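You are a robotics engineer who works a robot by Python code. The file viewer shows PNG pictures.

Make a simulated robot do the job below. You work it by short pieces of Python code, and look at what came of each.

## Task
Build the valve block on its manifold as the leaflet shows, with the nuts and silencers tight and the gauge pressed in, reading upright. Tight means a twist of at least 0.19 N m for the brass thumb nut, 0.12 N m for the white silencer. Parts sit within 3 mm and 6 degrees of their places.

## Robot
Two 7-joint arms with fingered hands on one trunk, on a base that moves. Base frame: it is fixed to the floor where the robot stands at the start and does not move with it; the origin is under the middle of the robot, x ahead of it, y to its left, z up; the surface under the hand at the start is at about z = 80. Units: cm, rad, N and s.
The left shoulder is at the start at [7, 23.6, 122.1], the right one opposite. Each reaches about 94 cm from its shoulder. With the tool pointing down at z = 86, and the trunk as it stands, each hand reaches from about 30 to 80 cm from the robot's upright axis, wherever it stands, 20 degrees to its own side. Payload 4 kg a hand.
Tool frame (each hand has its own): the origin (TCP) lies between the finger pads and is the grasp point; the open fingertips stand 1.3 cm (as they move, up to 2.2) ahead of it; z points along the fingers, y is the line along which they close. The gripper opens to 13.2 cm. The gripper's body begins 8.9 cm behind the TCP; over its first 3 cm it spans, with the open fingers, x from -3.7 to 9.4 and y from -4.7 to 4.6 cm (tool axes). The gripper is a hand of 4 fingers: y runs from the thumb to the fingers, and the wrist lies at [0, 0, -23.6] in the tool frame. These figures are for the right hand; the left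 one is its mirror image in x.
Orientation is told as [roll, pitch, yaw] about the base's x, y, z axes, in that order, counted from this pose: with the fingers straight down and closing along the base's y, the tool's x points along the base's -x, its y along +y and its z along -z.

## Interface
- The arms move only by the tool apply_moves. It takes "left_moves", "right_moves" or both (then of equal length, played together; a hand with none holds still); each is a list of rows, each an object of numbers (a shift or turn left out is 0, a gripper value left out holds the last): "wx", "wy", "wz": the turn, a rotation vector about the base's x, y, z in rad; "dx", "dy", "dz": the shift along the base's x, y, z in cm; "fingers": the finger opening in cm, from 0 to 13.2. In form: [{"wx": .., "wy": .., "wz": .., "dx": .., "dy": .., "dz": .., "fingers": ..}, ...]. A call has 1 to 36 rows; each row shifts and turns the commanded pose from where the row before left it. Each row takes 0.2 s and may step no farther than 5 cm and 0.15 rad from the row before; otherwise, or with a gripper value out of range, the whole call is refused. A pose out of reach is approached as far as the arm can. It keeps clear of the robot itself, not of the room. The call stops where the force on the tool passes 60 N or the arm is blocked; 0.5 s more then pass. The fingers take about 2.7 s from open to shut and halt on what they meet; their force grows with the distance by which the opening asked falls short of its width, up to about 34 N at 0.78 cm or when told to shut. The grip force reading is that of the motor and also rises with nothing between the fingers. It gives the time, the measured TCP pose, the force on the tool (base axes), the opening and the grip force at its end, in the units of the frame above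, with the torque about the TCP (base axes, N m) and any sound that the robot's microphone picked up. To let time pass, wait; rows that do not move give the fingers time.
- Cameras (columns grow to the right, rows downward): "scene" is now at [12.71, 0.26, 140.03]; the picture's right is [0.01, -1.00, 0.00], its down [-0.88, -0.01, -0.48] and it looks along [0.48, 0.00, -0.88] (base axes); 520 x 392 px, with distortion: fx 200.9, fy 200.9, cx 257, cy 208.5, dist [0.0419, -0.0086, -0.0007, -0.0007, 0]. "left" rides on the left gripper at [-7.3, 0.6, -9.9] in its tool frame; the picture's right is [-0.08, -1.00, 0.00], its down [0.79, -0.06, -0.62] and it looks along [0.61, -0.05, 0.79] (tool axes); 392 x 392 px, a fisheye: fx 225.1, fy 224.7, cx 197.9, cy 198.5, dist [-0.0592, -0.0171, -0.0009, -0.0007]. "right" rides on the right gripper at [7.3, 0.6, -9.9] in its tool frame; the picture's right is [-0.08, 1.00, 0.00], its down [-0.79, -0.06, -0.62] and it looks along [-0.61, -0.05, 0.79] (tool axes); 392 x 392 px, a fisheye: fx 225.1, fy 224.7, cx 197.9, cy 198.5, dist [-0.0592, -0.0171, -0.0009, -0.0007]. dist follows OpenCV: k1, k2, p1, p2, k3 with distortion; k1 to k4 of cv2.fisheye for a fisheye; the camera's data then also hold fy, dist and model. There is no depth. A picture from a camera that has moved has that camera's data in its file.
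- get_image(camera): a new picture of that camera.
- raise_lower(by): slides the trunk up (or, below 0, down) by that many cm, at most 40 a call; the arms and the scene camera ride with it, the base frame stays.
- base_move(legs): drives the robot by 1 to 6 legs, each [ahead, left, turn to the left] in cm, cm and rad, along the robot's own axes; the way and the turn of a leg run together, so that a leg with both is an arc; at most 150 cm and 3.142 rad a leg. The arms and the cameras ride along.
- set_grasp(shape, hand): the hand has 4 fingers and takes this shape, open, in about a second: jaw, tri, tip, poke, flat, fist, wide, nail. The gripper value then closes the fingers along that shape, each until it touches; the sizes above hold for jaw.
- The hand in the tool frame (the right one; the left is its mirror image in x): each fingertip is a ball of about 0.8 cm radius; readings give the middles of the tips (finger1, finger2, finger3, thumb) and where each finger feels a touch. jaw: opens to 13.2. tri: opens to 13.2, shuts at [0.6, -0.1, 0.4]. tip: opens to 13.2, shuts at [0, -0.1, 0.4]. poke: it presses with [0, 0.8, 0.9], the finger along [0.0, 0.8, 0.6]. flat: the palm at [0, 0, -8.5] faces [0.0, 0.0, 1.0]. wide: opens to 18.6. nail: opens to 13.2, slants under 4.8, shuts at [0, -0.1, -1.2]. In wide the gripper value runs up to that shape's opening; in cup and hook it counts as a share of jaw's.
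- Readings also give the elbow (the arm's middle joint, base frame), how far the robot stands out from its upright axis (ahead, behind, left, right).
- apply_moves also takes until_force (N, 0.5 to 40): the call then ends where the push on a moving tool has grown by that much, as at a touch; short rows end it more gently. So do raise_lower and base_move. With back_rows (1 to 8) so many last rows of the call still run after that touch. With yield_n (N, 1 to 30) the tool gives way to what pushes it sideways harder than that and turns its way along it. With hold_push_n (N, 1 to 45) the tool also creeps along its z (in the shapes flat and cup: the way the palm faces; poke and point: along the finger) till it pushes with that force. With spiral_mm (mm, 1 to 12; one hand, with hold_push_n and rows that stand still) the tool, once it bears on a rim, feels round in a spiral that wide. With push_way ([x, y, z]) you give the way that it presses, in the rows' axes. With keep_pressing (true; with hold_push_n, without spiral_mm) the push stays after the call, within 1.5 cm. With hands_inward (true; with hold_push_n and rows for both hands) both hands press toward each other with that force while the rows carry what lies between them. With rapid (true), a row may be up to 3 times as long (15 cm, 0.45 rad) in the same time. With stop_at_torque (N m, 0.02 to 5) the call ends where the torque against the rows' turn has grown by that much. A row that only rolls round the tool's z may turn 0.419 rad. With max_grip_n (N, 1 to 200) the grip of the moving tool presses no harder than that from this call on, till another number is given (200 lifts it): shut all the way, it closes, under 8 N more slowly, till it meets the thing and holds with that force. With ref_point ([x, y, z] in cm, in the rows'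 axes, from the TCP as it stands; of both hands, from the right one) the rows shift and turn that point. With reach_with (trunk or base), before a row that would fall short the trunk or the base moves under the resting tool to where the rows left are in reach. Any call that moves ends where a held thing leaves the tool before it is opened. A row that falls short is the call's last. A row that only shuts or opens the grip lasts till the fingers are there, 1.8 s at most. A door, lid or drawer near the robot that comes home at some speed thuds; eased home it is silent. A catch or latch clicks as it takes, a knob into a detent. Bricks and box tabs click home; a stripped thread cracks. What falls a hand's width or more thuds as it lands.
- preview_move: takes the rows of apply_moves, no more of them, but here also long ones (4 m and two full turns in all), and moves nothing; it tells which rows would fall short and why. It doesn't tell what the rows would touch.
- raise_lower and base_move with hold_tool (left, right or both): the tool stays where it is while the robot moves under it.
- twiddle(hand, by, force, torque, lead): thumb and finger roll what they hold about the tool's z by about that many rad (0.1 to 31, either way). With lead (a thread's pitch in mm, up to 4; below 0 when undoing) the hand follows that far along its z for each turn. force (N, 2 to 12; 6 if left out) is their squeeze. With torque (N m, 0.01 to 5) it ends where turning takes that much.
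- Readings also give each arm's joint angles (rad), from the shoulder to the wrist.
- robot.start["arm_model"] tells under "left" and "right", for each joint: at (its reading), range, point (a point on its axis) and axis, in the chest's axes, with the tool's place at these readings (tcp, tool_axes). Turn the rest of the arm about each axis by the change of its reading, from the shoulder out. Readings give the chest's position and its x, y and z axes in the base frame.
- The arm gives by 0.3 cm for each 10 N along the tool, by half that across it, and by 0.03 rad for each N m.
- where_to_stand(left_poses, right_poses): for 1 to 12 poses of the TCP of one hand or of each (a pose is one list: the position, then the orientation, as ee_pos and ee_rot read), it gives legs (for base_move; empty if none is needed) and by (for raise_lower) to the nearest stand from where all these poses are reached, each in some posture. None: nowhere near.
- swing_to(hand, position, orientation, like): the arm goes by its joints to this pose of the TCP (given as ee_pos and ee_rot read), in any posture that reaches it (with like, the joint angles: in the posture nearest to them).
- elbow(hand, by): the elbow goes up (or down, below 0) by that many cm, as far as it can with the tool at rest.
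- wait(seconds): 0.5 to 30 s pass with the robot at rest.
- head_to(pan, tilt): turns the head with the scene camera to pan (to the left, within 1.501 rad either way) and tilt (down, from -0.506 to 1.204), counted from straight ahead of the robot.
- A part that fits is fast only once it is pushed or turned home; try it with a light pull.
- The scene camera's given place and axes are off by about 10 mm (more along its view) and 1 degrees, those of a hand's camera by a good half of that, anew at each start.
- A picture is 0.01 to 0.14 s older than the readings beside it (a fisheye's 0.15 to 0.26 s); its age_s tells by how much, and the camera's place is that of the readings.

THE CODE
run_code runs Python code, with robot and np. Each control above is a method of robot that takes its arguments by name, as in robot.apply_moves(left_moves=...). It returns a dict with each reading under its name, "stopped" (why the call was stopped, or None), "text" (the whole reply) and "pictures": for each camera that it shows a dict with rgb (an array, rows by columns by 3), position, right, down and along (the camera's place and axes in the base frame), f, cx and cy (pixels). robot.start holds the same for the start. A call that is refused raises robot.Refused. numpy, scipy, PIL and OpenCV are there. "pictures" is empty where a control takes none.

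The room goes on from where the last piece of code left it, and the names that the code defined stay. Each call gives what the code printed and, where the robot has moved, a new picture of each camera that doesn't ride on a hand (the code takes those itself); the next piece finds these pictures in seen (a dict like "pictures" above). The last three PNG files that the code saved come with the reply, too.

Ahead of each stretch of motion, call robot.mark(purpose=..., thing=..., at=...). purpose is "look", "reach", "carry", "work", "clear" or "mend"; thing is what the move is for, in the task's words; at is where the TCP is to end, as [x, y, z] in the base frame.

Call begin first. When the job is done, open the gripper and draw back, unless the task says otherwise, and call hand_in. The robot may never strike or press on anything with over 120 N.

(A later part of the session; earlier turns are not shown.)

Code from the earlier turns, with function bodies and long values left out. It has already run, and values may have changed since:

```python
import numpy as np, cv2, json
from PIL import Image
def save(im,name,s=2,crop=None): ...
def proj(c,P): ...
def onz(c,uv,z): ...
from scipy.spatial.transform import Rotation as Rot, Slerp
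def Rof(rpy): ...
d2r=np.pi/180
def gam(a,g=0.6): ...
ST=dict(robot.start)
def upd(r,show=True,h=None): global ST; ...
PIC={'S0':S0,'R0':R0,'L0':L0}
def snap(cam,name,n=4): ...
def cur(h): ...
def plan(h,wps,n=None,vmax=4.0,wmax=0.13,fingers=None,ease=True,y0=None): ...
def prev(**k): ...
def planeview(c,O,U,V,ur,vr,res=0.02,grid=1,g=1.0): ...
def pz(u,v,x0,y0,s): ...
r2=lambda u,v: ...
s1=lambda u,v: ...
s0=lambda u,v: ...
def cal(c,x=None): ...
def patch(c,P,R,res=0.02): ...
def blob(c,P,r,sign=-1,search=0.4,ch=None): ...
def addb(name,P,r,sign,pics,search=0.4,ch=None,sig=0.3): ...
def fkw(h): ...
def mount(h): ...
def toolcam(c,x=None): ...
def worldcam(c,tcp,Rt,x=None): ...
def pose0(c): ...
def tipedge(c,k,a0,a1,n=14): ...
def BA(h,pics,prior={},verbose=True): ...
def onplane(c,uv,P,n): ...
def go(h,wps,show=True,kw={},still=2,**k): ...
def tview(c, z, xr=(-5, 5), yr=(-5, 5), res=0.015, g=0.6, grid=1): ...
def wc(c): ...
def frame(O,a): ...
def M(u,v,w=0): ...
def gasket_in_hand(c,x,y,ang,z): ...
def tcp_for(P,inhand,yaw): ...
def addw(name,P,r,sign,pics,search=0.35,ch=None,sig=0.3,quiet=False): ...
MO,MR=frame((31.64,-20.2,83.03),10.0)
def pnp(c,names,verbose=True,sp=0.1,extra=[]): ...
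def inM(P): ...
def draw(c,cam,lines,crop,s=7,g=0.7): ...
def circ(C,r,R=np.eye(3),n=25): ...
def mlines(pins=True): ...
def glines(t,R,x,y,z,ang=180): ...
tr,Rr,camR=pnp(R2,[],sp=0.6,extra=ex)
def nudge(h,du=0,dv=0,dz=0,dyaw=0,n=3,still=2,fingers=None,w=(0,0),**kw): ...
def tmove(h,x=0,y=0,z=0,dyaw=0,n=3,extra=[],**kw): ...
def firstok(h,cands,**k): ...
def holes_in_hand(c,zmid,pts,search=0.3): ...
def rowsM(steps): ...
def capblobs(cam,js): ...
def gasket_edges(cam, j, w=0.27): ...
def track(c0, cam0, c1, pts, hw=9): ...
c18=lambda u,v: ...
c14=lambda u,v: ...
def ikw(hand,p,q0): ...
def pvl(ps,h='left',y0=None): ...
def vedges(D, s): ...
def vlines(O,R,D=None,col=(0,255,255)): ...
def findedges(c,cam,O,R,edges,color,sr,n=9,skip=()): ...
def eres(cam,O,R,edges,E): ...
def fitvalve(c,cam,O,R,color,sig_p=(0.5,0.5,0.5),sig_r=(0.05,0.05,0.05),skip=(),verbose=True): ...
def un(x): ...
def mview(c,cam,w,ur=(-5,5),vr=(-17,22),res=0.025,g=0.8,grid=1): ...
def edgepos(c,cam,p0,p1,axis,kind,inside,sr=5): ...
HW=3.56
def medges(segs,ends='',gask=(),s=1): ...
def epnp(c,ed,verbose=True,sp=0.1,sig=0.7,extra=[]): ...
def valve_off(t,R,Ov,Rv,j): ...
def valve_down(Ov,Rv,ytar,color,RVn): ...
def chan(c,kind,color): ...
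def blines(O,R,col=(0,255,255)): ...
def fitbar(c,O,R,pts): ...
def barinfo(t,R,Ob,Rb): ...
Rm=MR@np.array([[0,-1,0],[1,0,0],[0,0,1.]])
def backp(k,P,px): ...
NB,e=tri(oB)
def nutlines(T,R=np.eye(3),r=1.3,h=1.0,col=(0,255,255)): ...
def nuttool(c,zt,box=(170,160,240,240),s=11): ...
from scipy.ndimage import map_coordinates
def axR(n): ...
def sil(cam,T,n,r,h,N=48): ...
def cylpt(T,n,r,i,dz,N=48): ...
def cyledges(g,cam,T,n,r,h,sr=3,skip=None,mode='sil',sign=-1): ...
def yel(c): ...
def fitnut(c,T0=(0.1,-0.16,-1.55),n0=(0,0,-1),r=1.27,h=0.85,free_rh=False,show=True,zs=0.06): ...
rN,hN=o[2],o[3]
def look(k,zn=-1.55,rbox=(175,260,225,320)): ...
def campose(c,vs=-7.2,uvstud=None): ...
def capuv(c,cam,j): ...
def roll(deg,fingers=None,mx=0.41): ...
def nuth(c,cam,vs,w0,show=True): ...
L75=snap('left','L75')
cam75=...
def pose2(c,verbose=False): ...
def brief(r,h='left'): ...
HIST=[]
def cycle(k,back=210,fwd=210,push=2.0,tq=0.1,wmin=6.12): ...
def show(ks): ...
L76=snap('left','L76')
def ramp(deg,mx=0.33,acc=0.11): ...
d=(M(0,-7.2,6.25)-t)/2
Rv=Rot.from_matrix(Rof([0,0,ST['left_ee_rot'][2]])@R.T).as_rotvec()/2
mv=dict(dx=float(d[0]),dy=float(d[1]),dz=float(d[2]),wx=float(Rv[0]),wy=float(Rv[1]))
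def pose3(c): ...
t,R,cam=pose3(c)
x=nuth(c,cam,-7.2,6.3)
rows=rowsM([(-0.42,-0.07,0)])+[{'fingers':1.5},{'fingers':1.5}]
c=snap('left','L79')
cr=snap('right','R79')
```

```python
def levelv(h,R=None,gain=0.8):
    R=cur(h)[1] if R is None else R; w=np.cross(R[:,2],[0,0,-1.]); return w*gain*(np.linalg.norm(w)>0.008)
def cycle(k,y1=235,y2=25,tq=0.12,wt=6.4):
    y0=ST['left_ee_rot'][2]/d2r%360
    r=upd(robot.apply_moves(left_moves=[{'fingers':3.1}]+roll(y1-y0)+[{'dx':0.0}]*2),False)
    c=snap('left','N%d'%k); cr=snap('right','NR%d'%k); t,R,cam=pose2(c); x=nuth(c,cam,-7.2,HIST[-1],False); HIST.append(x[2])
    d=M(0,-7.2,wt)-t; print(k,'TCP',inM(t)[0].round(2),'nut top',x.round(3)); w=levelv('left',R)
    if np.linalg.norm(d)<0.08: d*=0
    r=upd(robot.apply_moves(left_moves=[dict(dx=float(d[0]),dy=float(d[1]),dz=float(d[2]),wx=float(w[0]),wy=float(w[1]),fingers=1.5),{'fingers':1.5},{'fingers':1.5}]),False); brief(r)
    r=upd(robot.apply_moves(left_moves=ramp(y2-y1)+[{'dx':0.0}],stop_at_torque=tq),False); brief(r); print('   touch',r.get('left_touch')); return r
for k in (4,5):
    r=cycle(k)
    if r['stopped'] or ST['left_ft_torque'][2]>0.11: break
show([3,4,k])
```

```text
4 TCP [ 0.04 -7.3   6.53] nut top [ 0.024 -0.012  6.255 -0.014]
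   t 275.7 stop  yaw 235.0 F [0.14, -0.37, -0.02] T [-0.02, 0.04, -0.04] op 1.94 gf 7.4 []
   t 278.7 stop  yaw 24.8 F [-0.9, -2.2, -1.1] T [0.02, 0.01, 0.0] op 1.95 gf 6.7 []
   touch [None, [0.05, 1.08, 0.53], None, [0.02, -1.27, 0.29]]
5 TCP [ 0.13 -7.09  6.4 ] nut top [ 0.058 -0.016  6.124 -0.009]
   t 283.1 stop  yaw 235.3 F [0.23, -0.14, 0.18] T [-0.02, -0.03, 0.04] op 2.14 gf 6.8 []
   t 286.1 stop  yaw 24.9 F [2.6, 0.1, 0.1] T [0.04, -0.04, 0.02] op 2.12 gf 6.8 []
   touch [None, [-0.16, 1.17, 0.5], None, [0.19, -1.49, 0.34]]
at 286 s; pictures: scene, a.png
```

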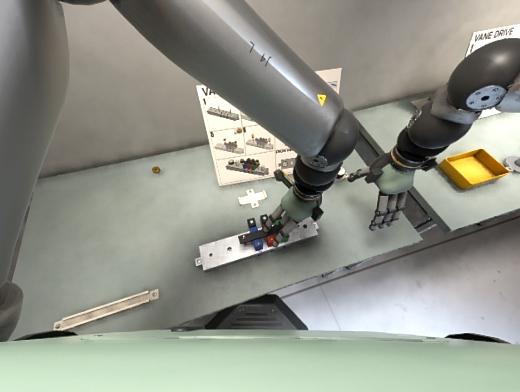

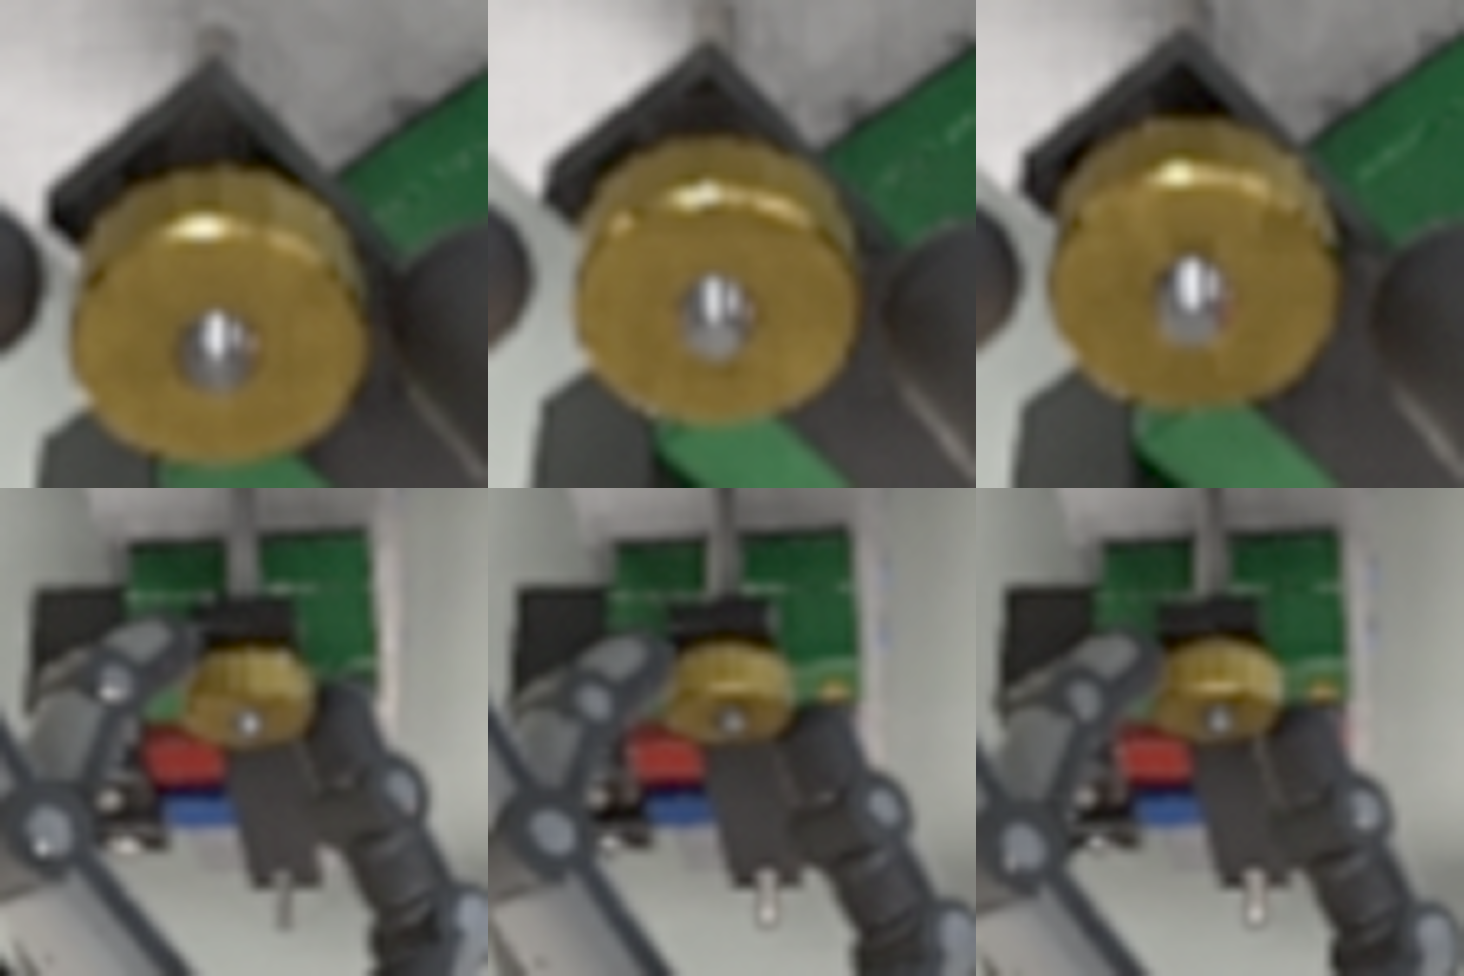

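```python
c=snap('left','L80'); t,R,cam=epnp(c,[((HW,-14,0),(HW,-6.8,0),'m',(0,-8,0)),((HW,-14.48,0),(1.8,-14.48,0),'m',(0,0,0)),((-1.3,-14.48,0),(-3,-14.48,0),'m',(0,0,0))],extra=[(M(0,v,0),blob(wc(c),M(0,v,0),0.55,-1,0.5)[0],0.5) for v in(-11.78,11.75)])
print(inM(t)); x=nuth(c,cam,-7.2,6.1)
def side(c,cam): return planeview(dict(cam,rgb=c['rgb']),M(1.09,0,0),-MR[:,1],-MR[:,2],(-10,10),(-10,-2),0.0125,1,0.5)
Image.fromarray(np.vstack([side(L75,cam75),side(c,cam)])).save('a.png')
```

```text
epnp d [-0.03  0.01  0.06] [-0.04  0.01 -1.44] [(0, 0.0), (1, 0.1), (2, -0.1)]
[[-0.07827072 -7.13631504  6.30056486]]
nut top w [-2.00e-03  7.00e-03  6.13e+00 -4.00e-02] 39
at 286 s; pictures: a.png
```

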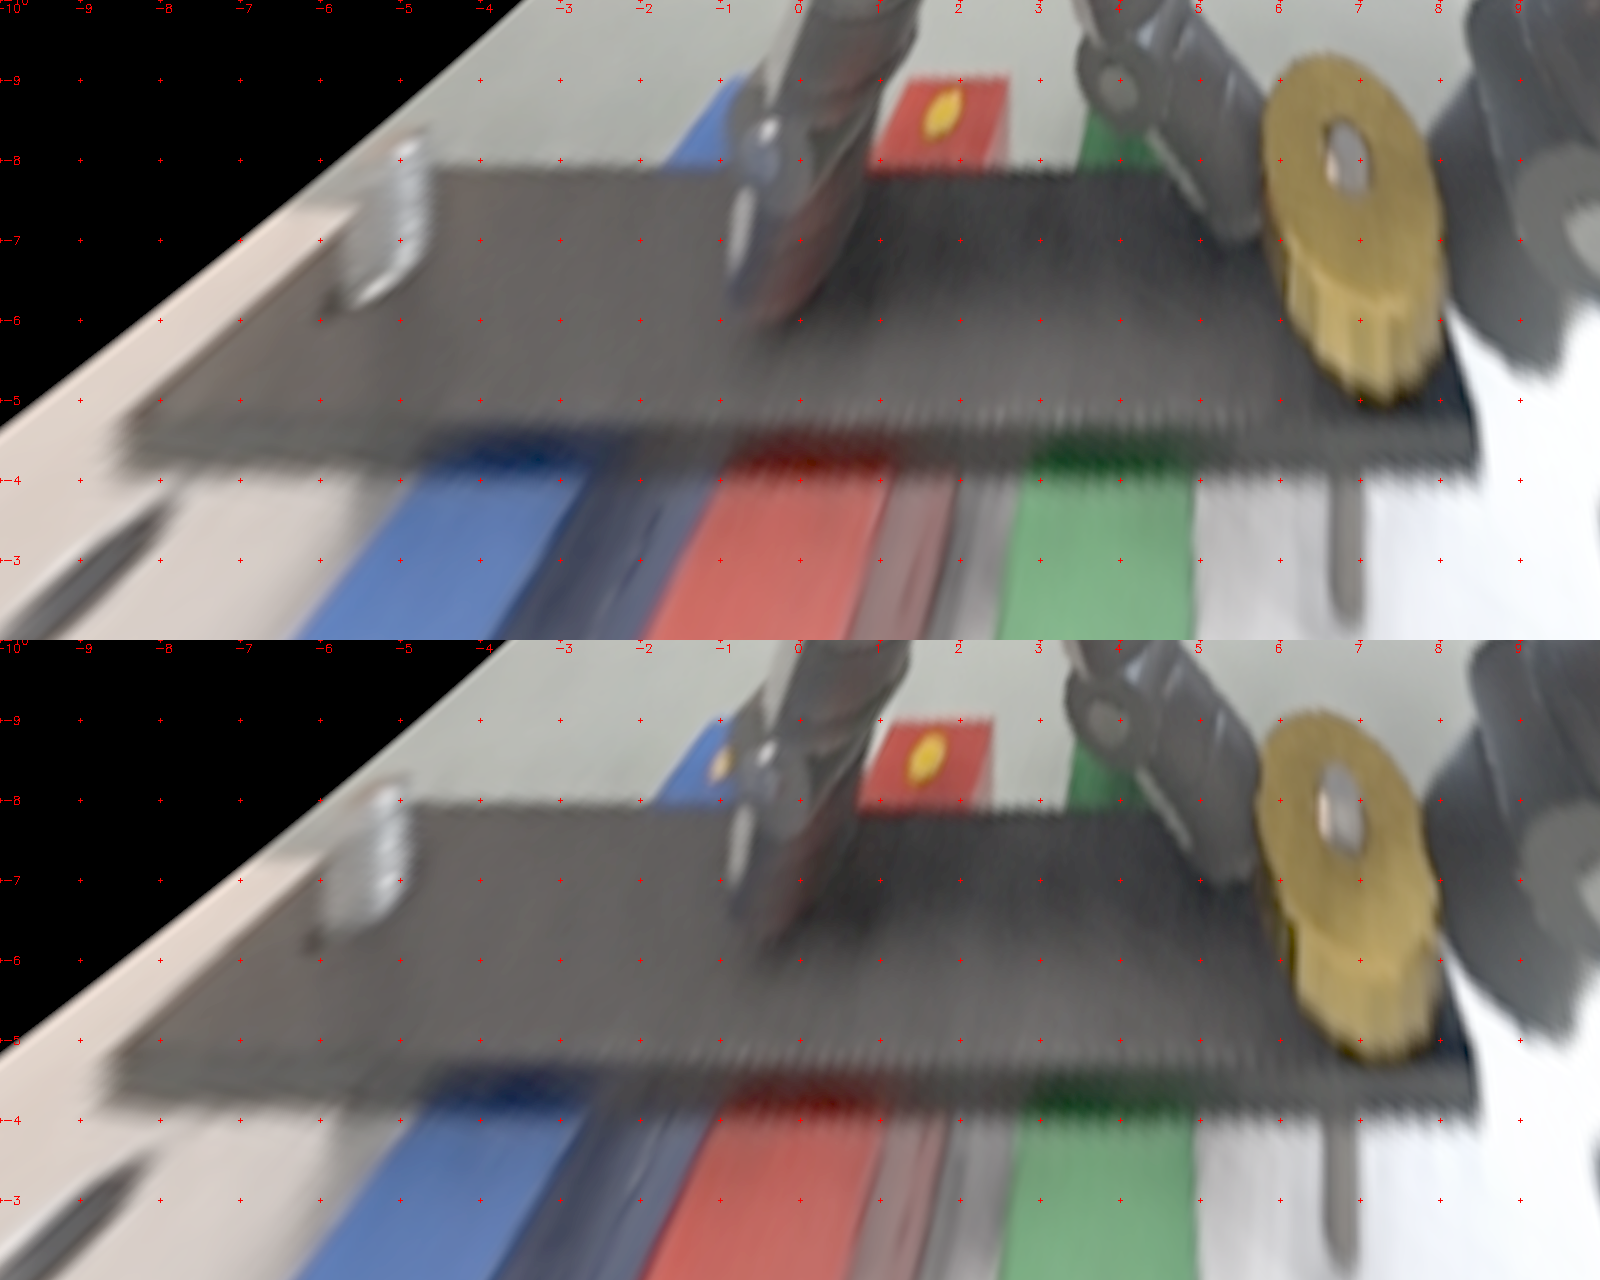

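```python
L81=snap('left','L81',12); R81=snap('right','R81',8)
t,R,cam81=epnp(L81,[((HW,-14,0),(HW,-6.8,0),'m',(0,-8,0)),((HW,-14.48,0),(1.8,-14.48,0),'m',(0,0,0)),((-1.3,-14.48,0),(-3,-14.48,0),'m',(0,0,0))],extra=[(M(0,v,0),blob(wc(L81),M(0,v,0),0.55,-1,0.5)[0],0.5) for v in(-11.78,11.75)])
def prof(c,cam,u,vs,w0,w1,sign):
    out=[]; g=c['rgb'].astype(float).mean(2)
    for v in vs:
        ws=np.arange(w0,w1,0.01); acc=0
        for dv in np.linspace(-0.4,0.4,9):
            q=proj(cam,np.array([M(u,v+dv,w) for w in ws])); acc=acc+map_coordinates(g,[q[:,1],q[:,0]],order=3)
        d=sign*(acc[16:]-acc[:-16]); out.append(round(ws[8+np.argmax(d)],2))
    return out
for c,cam in((L75,cam75),(L81,cam81)):
    print('near bottom edge',prof(c,cam,1.09,[7.5,6,3.8,0,-3.8,-6,-7.9],3.6,4.6,-1),'far top edge',prof(c,cam,-1.09,[6,5.5,-2,-2.5],4.2,5.4,1))
ims=[cv2.resize(gam(c['rgb'],0.55)[85:175,0:130],None,fx=8,fy=8,interpolation=cv2.INTER_CUBIC) for c in(L75,L81)]
Image.fromarray(np.vstack(ims)).save('a.png')
```

```text
epnp d [-0.02  0.01  0.06] [-0.04 -0.   -1.43] [(0, 0.0), (1, 0.0), (2, 0.1)]
near bottom edge [np.float64(4.03), np.float64(4.04), np.float64(4.01), np.float64(3.99), np.float64(4.0), np.float64(3.99), np.float64(3.99)] far top edge [np.float64(4.69), np.float64(4.71), np.float64(4.67), np.float64(4.67)]
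near bottom edge [np.float64(4.07), np.float64(4.07), np.float64(4.01), np.float64(3.99), np.float64(3.95), np.float64(3.94), np.float64(3.95)] far top edge [np.float64(4.76), np.float64(4.76), np.float64(4.69), np.float64(4.68)]
at 286 s; pictures: a.png
```

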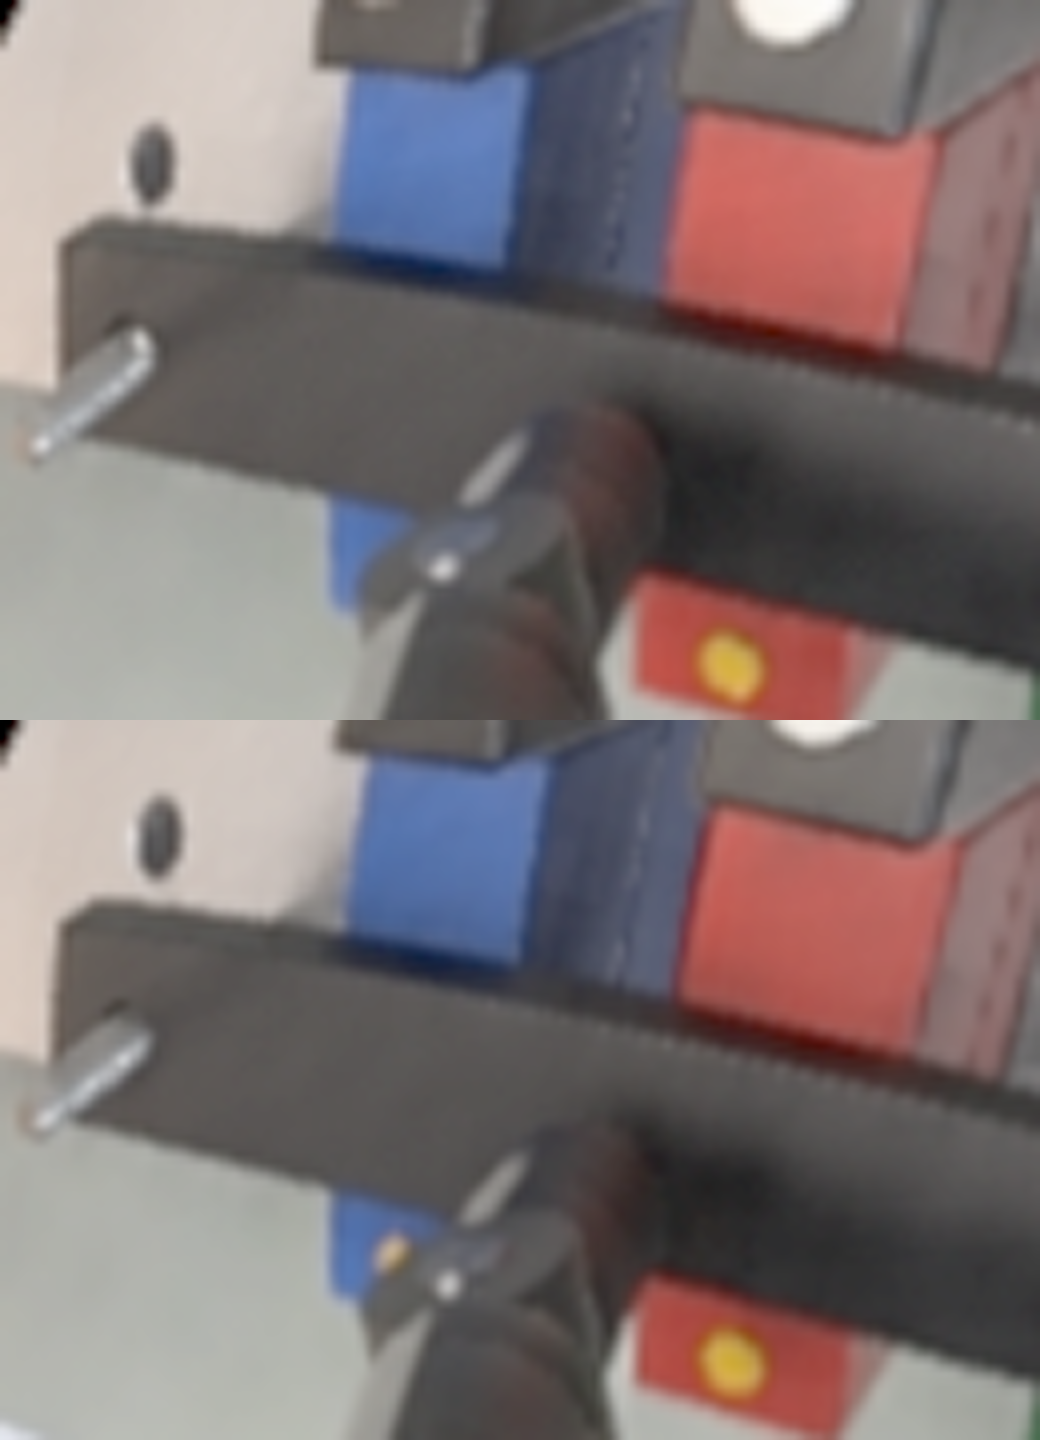

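```python
def farend(k):
    return cv2.resize(gam(PIC[k]['rgb'],0.6)[260:335,165:240],None,fx=10,fy=10,interpolation=cv2.INTER_CUBIC)
r=upd(robot.apply_moves(left_moves=[{'fingers':3.1}]+roll(142-24)+[{'dx':0.0}]*2),False)
c=snap('left','L82'); cr=snap('right','R82',8)
t,R,cam=epnp(c,medges([(-8.5,-5.5)])+[((-HW,-5,0),(-HW,-14,0),'m',(0,-8,0))]); print(inM(t),inM(pose0(c)[0])); x=nuth(c,cam,-7.2,6.1)
save(gam(c['rgb'],0.6),'b.png',3)
Image.fromarray(np.hstack([farend('R73'),farend('R82')])).save('a.png')
```

```text
epnp d [0.08 0.01 0.12] [ 0.01  0.01 -0.01] [(0, -0.1), (1, -0.1), (2, -0.1)]
[[ 0.04079602 -7.2616774   6.44449075]] [[-0.03932814 -7.25877689  6.32125885]]
nut top w [-0.02  -0.068  6.228 -0.048] 41
at 289 s; pictures: scene, b.png, a.png
```

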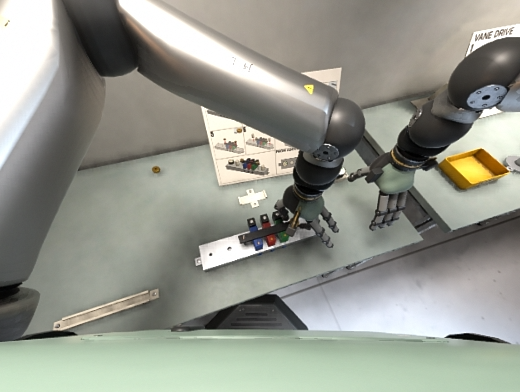

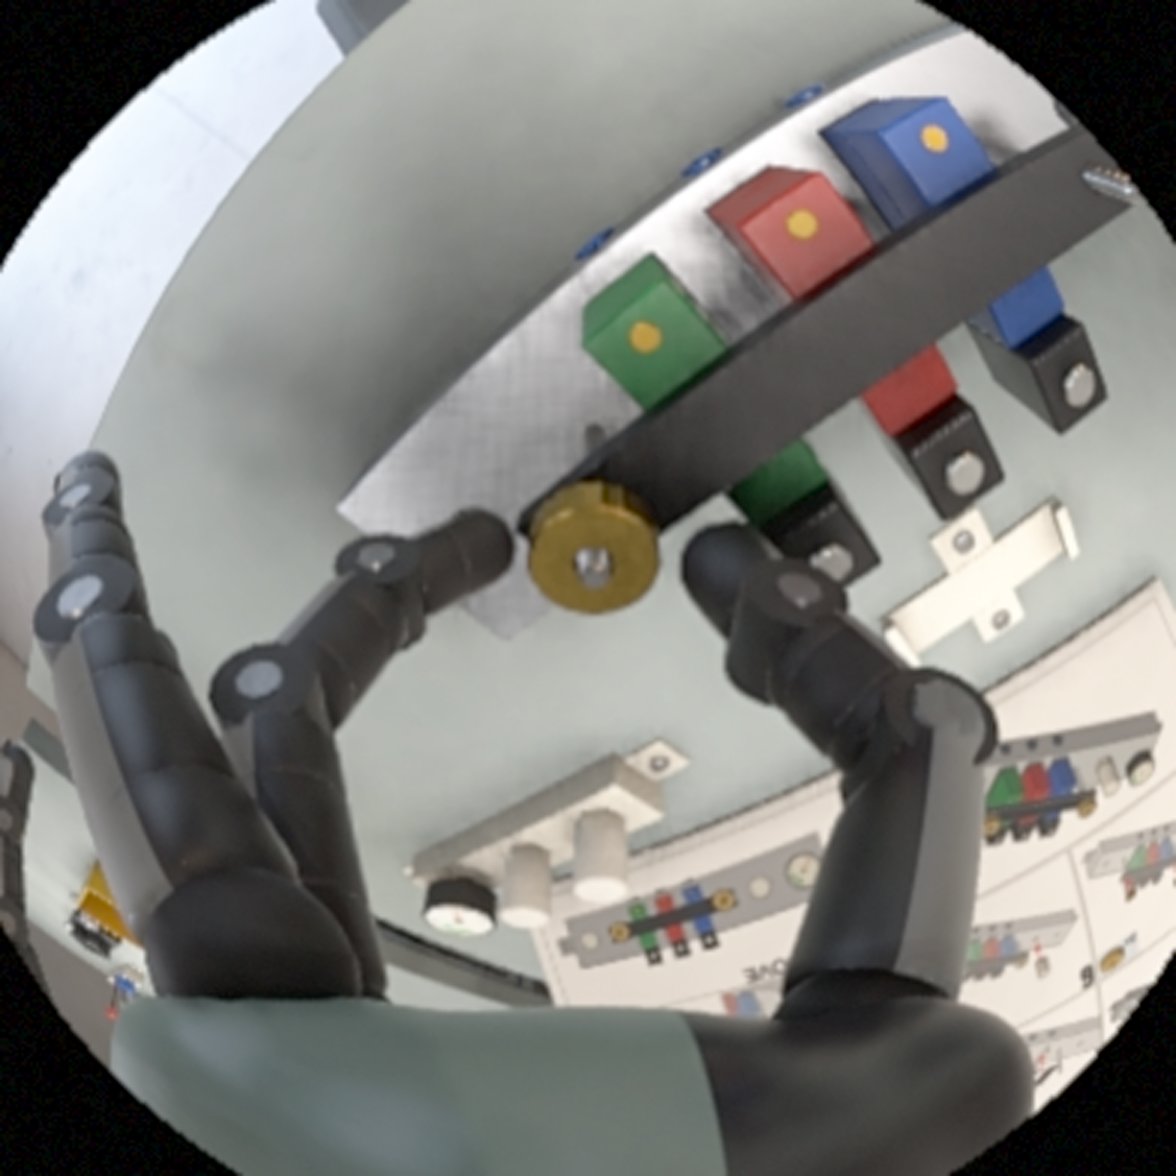

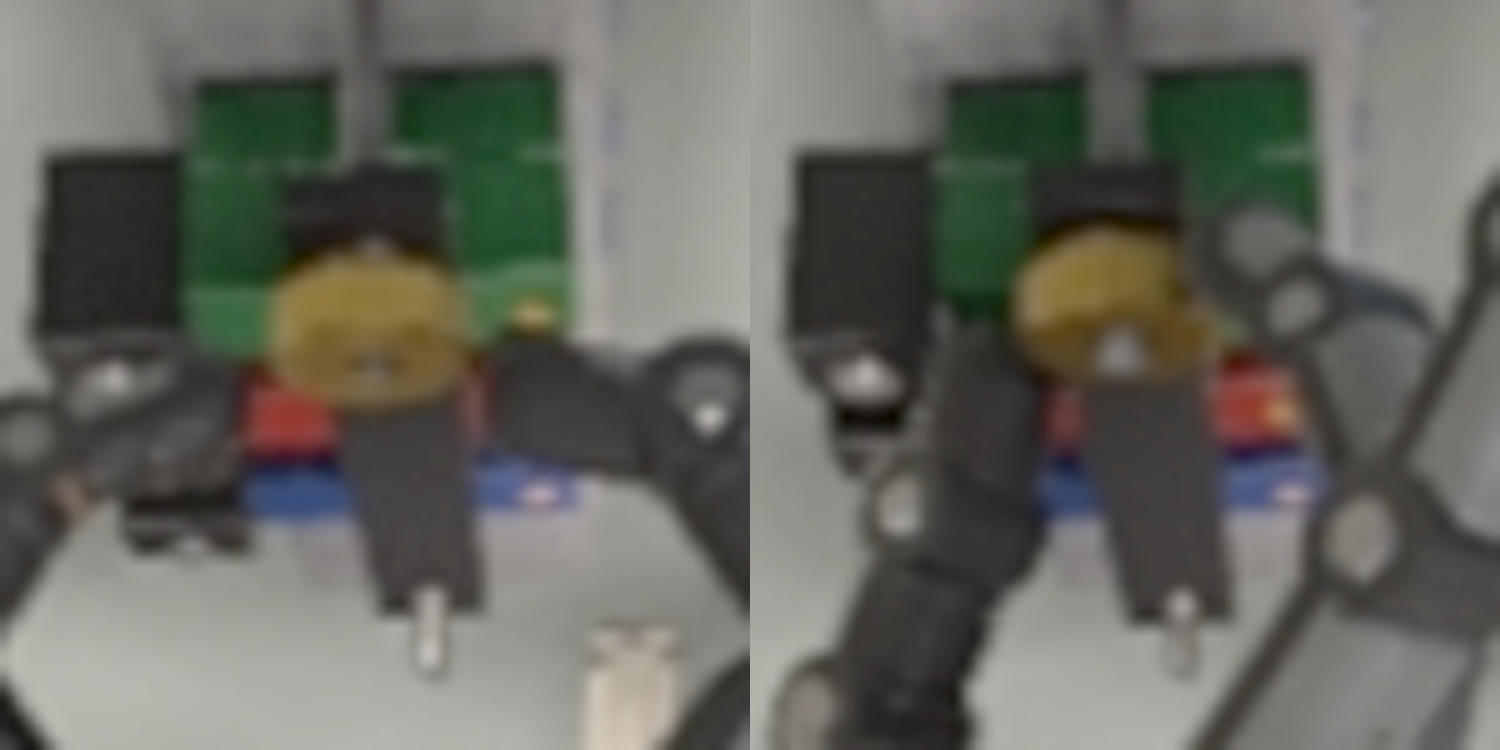

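```python
def vedge(c,x0,x1,y0,y1,sign,ch=None):
    a=c['rgb'].astype(float); g=a.mean(2) if ch is None else a@np.array(ch,float)
    ys=np.arange(y0,y1,0.05); v=sum(map_coordinates(g,[ys,0*ys+x],order=3) for x in np.linspace(x0,x1,7))
    d=sign*(v[20:]-v[:-20]); d=np.clip(d-0.5*d.max(),0,None); return float((d*ys[10:-10]).sum()/d.sum())
for k in('R64','R70','R73','R74','NR2','NR4','NR5','R82'):
    c=PIC[k]; far=vedge(c,203.5,204.5,318,325,1); far2=vedge(c,210.5,211.5,318,325,1); blue=vedge(c,196,198,308,314,-1,(-1,0,1)); gr=vedge(c,188,195,264,271,-1); near=vedge(c,199.5,202,273,281,-1)
    print(k,'far %.2f %.2f blue %.2f green %.2f near %.2f | far-green %.2f near-green %.2f'%(far,far2,blue,gr,near,(far+far2)/2-gr,near-gr))
print('px per cm far',proj(camR,M(0,8.5,5.7))[0]-proj(camR,M(0,8.5,4.7))[0],'near',proj(camR,M(0,-8.5,5))[0]-proj(camR,M(0,-8.5,4))[0])
```

```text
R64 far 321.24 321.01 blue 311.64 green 266.86 near 275.75 | far-green 54.26 near-green 8.89
code140:4: RuntimeWarning: invalid value encountered in scalar divide
  d=sign*(v[20:]-v[:-20]); d=np.clip(d-0.5*d.max(),0,None); return float((d*ys[10:-10]).sum()/d.sum())
R70 far 321.26 321.05 blue nan green 266.83 near 275.70 | far-green 54.32 near-green 8.86
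R73 far 321.28 321.07 blue 311.66 green 266.81 near 275.79 | far-green 54.37 near-green 8.98
R74 far 321.19 320.92 blue 311.57 green 266.73 near 275.74 | far-green 54.33 near-green 9.01
NR2 far 321.43 321.27 blue 311.82 green 267.13 near 276.15 | far-green 54.22 near-green 9.02
NR4 far 321.27 321.07 blue 311.73 green 266.96 near 275.84 | far-green 54.21 near-green 8.88
NR5 far 321.26 321.08 blue 311.73 green 266.92 near 275.81 | far-green 54.25 near-green 8.89
R82 far 322.25 321.99 blue 311.57 green 266.77 near 276.34 | far-green 55.35 near-green 9.57
px per cm far [0.11298199 4.39545627] near [0.07277297 6.25400925]
at 289 s; pictures: none, as the robot has not moved
```

```python
rows=rowsM([(0,0.05,-0.07)])+[{'fingers':1.5},{'fingers':1.5}]; rows[0]['fingers']=1.5
r=upd(robot.apply_moves(left_moves=rows),True,'left')
r=upd(robot.apply_moves(left_moves=ramp(93,0.25,0.1)+[{'dx':0.0},{'fingers':3.4}],stop_at_torque=0.2),True,'left')
def tilt(k):
    c=snap('right',k,8); far=vedge(c,203.5,204.5,318,325,1); far2=vedge(c,210.5,211.5,318,325,1); gr=vedge(c,188,195,264,271,-1)
    print('far end lift cm %.3f'%(((far+far2)/2-gr-54.28)/4.4))
tilt('R83'); Image.fromarray(np.hstack([farend('NR5'),farend('R83')])).save('a.png')
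```

```text
t 290.8 stopped: None
  left [32.75, -27.28, 89.27] [  0.    0.  143.3] F [0.4, -0.1, 1.6] T [0.02, 0.0, -0.03] op 2.17 gf 6.9 q [ 1.86 -0.11 -1.87  1.81 -1.18  0.19  1.41]
  * left_mean force [0.02, 0.21, -0.16]
  * left_touch [None, [0.15, 1.35, 0.53], None, [-0.21, -1.27, 0.32]]
  * right_mean force [0.04, 0.62, -0.07]
  * left joints allow a turn about the tool's z of [3.491, -1.571]
t 294.1 stopped: None
  left [32.6, -27.29, 89.16] [  -0.46    0.29 -124.1 ] F [-0.1, 0.5, 0.3] T [-0.01, -0.01, -0.03] op 3.4 gf 0.1 q [ 1.79 -0.1  -1.81  1.79 -1.27  0.16  3.  ]
  * left_mean force [0.53, -0.08, 0.69]
  * right_mean force [-0.01, 0.13, -0.28]
  * left joints allow a turn about the tool's z of [4.014, 0.0]
far end lift cm 0.023
at 294 s; pictures: scene, a.png
```

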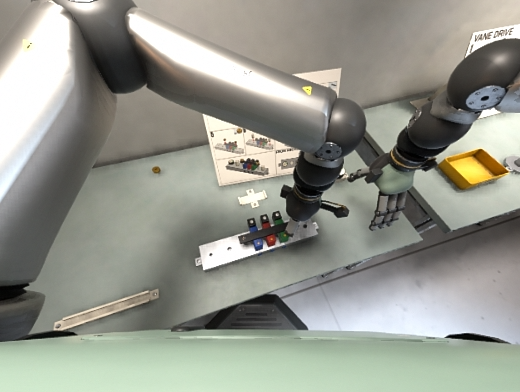

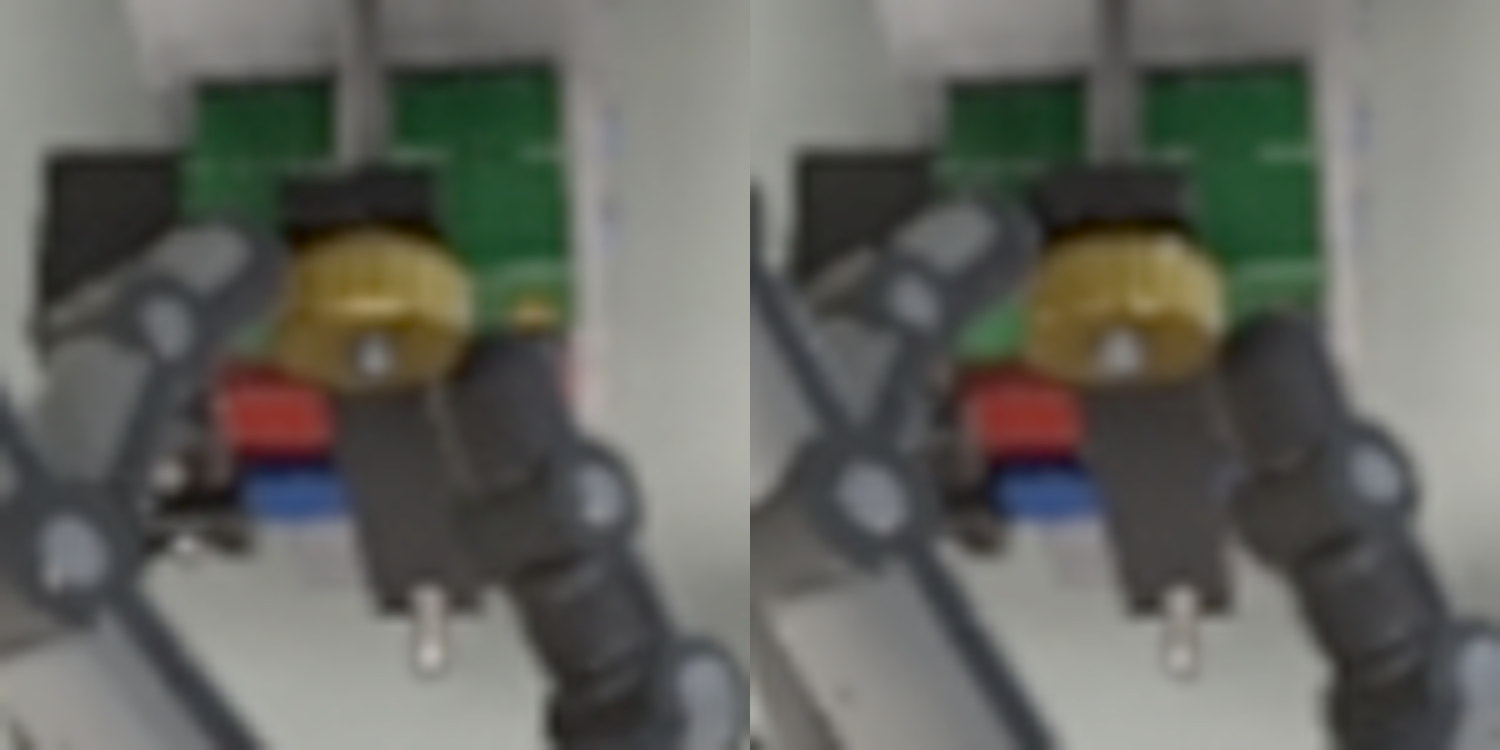

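```python
sc=cal(snap('scene','S83'))
print('back edge',onz(sc,np.array([[38,178.],[120,163],[208,147]]),80).round(1), 'nutB by scene',onz(sc,np.array([[156,169.5]]),81.3).round(1))
t0,_=cur('left')
C=[[(t0[0],t0[1],t0[2]+2.6,235),(t0[0]+1.5,t0[1]+5,93.5,230),(43,-1,93,212),(56,13,89,192),(NB[0],NB[1],83.6,185)],
   [(t0[0],t0[1],t0[2]+2.6,235),(t0[0]+2.5,t0[1]+5,93,230),(46,0,91,212),(57,13,88,192),(NB[0],NB[1],83.6,185)]]
wp=firstok('left',C,y0=235)
if wp:
    robot.mark(purpose='reach',thing='brass thumb nut',at=[float(NB[0]),float(NB[1]),81.45])
    r=go('left',wp,still=3,fingers=3.6,y0=235)
    L84=snap('left','L84'); save(gam(L84['rgb'],0.7),'a.png',3)
    t,R=pose0(L84); Tn=R.T@(np.array([NB[0],NB[1],81.3])-t); print(Tn,ST['left_fingertips'])
    fitnut(L84,Tn,r=rN,h=hN,zs=0.003)
```

```text
back edge [[64.6 57.4 80. ]
 [68.4 30.6 80. ]
 [72.8 -2.5 80. ]] nutB by scene [[62.4 16.4 81.3]]
0 ok 19
t 299.5 stopped: None
  left [63.59, 15.75, 83.83] [   0.46   -0.34 -174.92] F [0.1, -0.1, 0.2] T [-0.01, -0.03, 0.0] op 3.5 gf 0.1 q [ 1.75  0.67 -2.19  1.2  -1.14  0.32  0.79]
  * left_mean force [0.06, -0.17, -0.1]
  * right_mean force [-0.04, -0.02, 0.08]
  * left joints allow a turn about the tool's z of [3.84, -2.443]
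[-0.16058472 -0.12472711  2.48191198] [[-2.29, 9.64, -0.6], [-0.02, 2.49, 0.56], [2.37, 10.01, -1.03], [-0.04, -2.64, 0.29]]
nut top [-0.09 -0.3   2.48] tilt x,y deg [  7.1 -17.7] r,h [1.27 0.97] rms 0.67 39
at 300 s; pictures: scene, a.png
```

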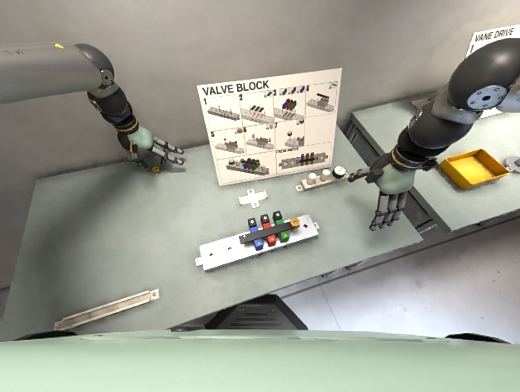

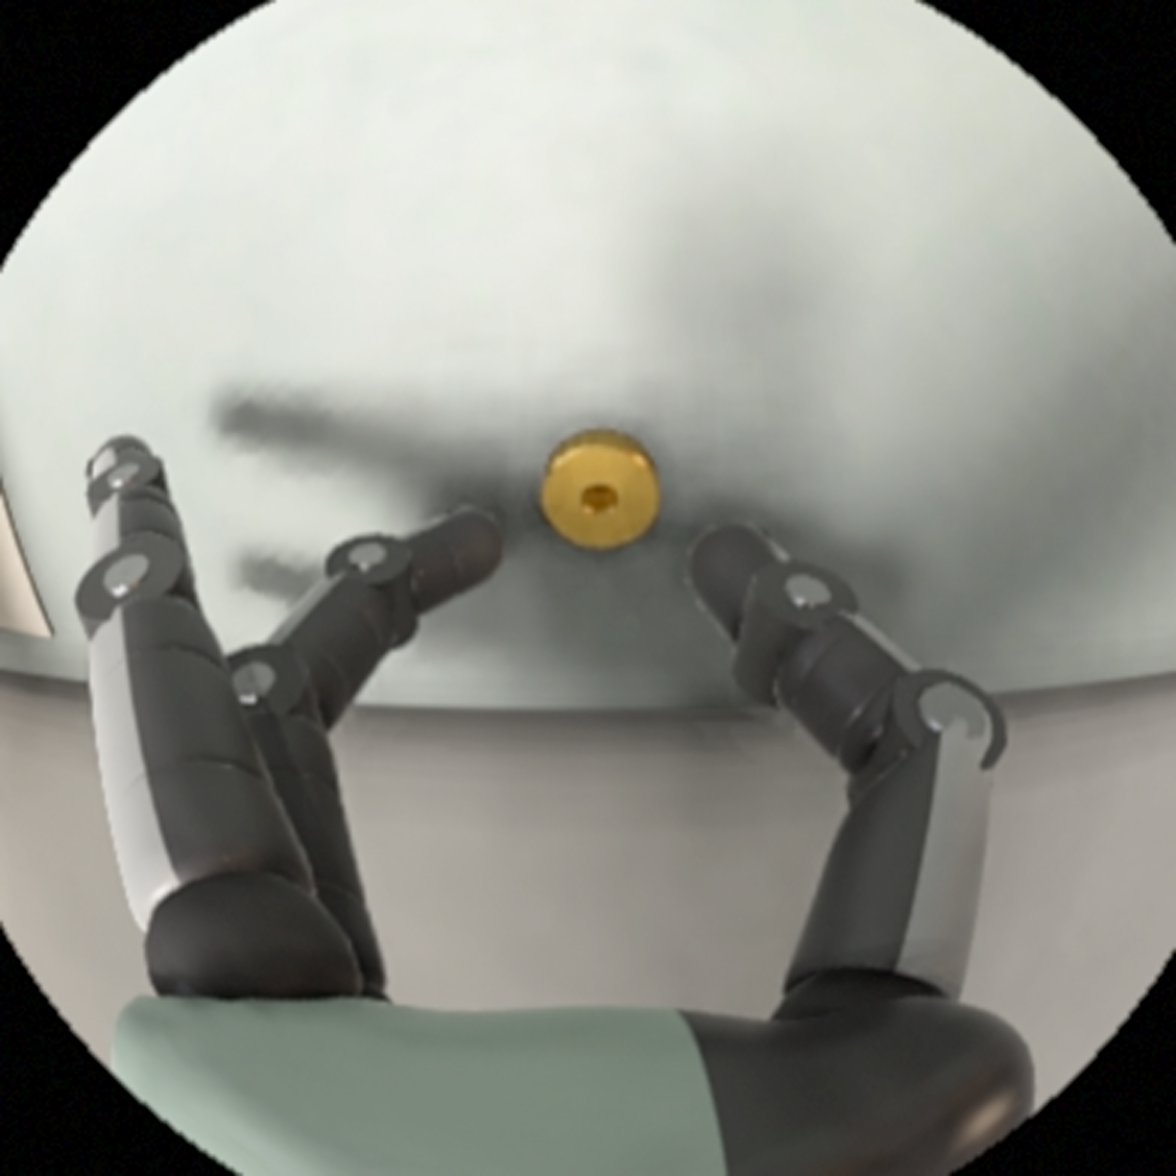

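```python
tc=toolcam(L84); Tn=onz(tc,np.array([[600/3-1/3,497/3-1/3]]),2.48)[0]; print(Tn)
R=cur('left')[1]; d=R[:,0]*Tn[0]+R[:,1]*(Tn[1]+0.02)
rows=[dict(dx=float(d[0]),dy=float(d[1]),dz=-0.5),dict(dz=-0.5),dict(dz=-0.5),dict(dz=-0.4),dict(dz=-0.25),dict(dz=-0.15),dict(dz=-0.15),dict(dz=-0.15)]
r=upd(robot.apply_moves(left_moves=rows,until_force=3),True,'left')
L85=snap('left','L85'); t,R=pose0(L85); print(t)
Image.fromarray(nuttool(L85,[0,0,0.12],(130,140,280,240),9)).save('a.png'); print(ST['left_fingertips'])
```

```text
[-0.20800069 -0.07405906  2.48      ]
t 301.7 stopped: stopped in row 8 (left hand): the force on the tool changed by as much as was asked; the commanded pose now lies on the row's line, as far along as the tool got
  left [63.36, 15.84, 81.52] [   0.46   -0.34 -174.92] F [-0.8, -0.1, 0.2] T [0.06, 0.01, 0.04] op 3.62 gf 0.1 q [ 1.7   0.66 -2.18  1.19 -1.1   0.3   0.79]
  * left joints allow a turn about the tool's z of [4.014, -2.443]
  * stopped in row 8 (left hand) the force on the tool changed by as much as was asked; the commanded pose now lies on the row's line, as far along as the tool got
[63.29837588 15.85431159 81.47537843]
[[-2.29, 9.64, -0.6], [-0.01, 2.54, 0.5], [2.37, 10.01, -1.03], [-0.04, -2.64, 0.29]]
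at 302 s; pictures: scene, a.png
```

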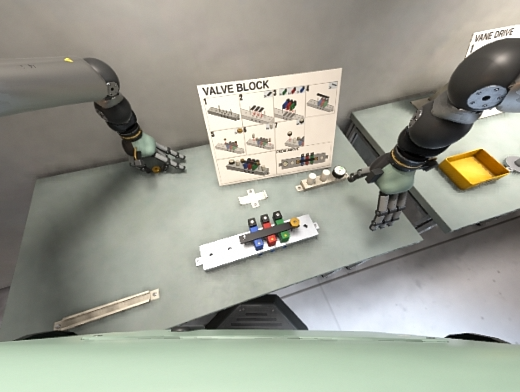

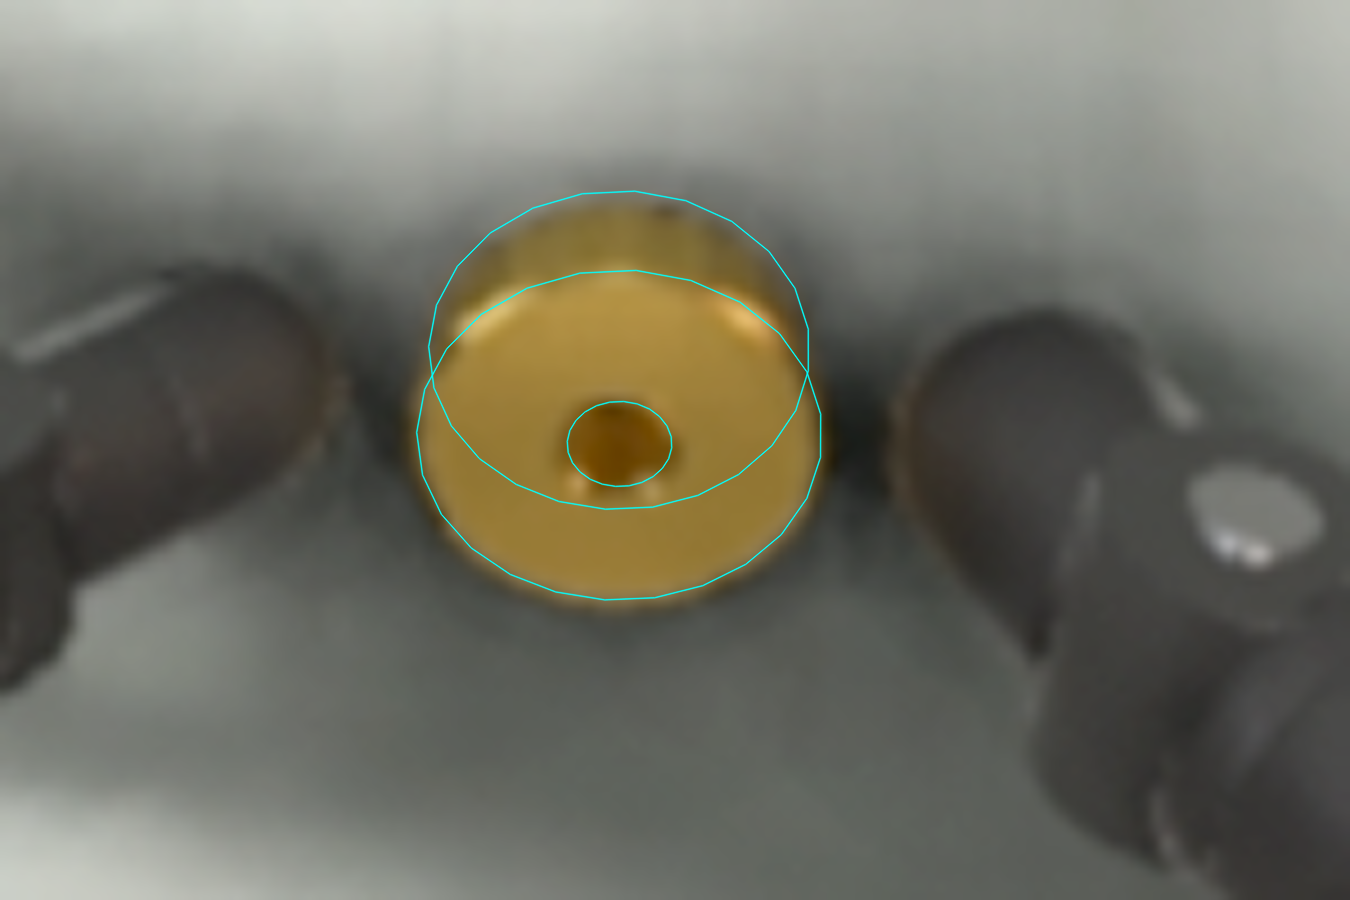

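```python
r=upd(robot.apply_moves(left_moves=[{'dz':-0.06,'fingers':2.9},{'fingers':1.5},{'fingers':1.5},{'dx':0.0}],max_grip_n=6),True,'left')
L86=snap('left','L86'); a=nuttool(L86,[0,0,0.12],(150,150,260,235),7); print(ST['left_fingertips'])
if r.get('left_touch') and 1.8<ST['left_opening']<2.6 and ST['left_gripper_force']>4:
    robot.mark(purpose='carry',thing='brass thumb nut',at=[float(x) for x in M(0,7.2,6.6)])
    r=upd(robot.apply_moves(left_moves=[{'dz':0.5},{'dz':0.8},{'dz':0.8}]+[{'dx':0.0}]*2),True,'left'); print(ST['left_fingertips'])
L87=snap('left','L87'); b=nuttool(L87,[0,0,0.12],(150,150,260,235),7)
Image.fromarray(np.hstack([a,b])).save('a.png')
for k in('L85','L86','L87'): fitnut(PIC[k],(0,0,0.1),r=rN,h=hN,zs=0.003)
```

```text
t 303.4 stopped: None
  left [63.36, 15.88, 81.51] [   0.34   -0.34 -174.92] F [-0.8, 0.8, 1.9] T [0.05, 0.02, -0.01] op 2.39 gf 5.7 q [ 1.7   0.66 -2.18  1.18 -1.1   0.3   0.79]
  * left_mean force [0.02, 0.76, 1.56]
  * left_touch [None, [-0.05, 1.06, 0.32], None, [0.11, -1.67, 0.57]]
  * right_mean force [0.06, -0.04, 0.01]
  * left joints allow a turn about the tool's z of [4.014, -2.443]
[[-2.31, 8.49, 0.06], [-0.05, 1.69, 0.36], [2.29, 7.94, 0.28], [-0.02, -2.0, 0.31]]
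t 304.5 stopped: None
  left [63.18, 15.77, 83.33] [   0.46   -0.34 -174.92] F [0.0, -0.1, 0.0] T [-0.03, -0.01, 0.01] op 2.28 gf 5.9 q [ 1.74  0.68 -2.17  1.21 -1.14  0.3   0.79]
  * left_mean force [-0.22, 0.1, 0.1]
  * left_touch [None, [-0.11, 1.16, 0.47], None, [0.08, -1.31, 0.24]]
  * right_mean force [0.03, 0.32, -0.56]
  * left joints allow a turn about the tool's z of [4.014, -2.443]
[[-2.3, 7.78, 0.29], [-0.01, 1.7, 0.49], [2.31, 7.88, 0.37], [-0.02, -2.0, 0.31]]
nut top [ 0.09 -0.03  0.1 ] tilt x,y deg [ 4.2 -2.8] r,h [1.27 0.97] rms 0.4 36
nut top [ 0.11 -0.14  0.1 ] tilt x,y deg [ 4.4 -2.3] r,h [1.27 0.97] rms 0.36 39
nut top [ 0.06 -0.14  0.1 ] tilt x,y deg [ 4.6 -2.5] r,h [1.269 0.97 ] rms 0.43 36
at 305 s; pictures: scene, a.png
```

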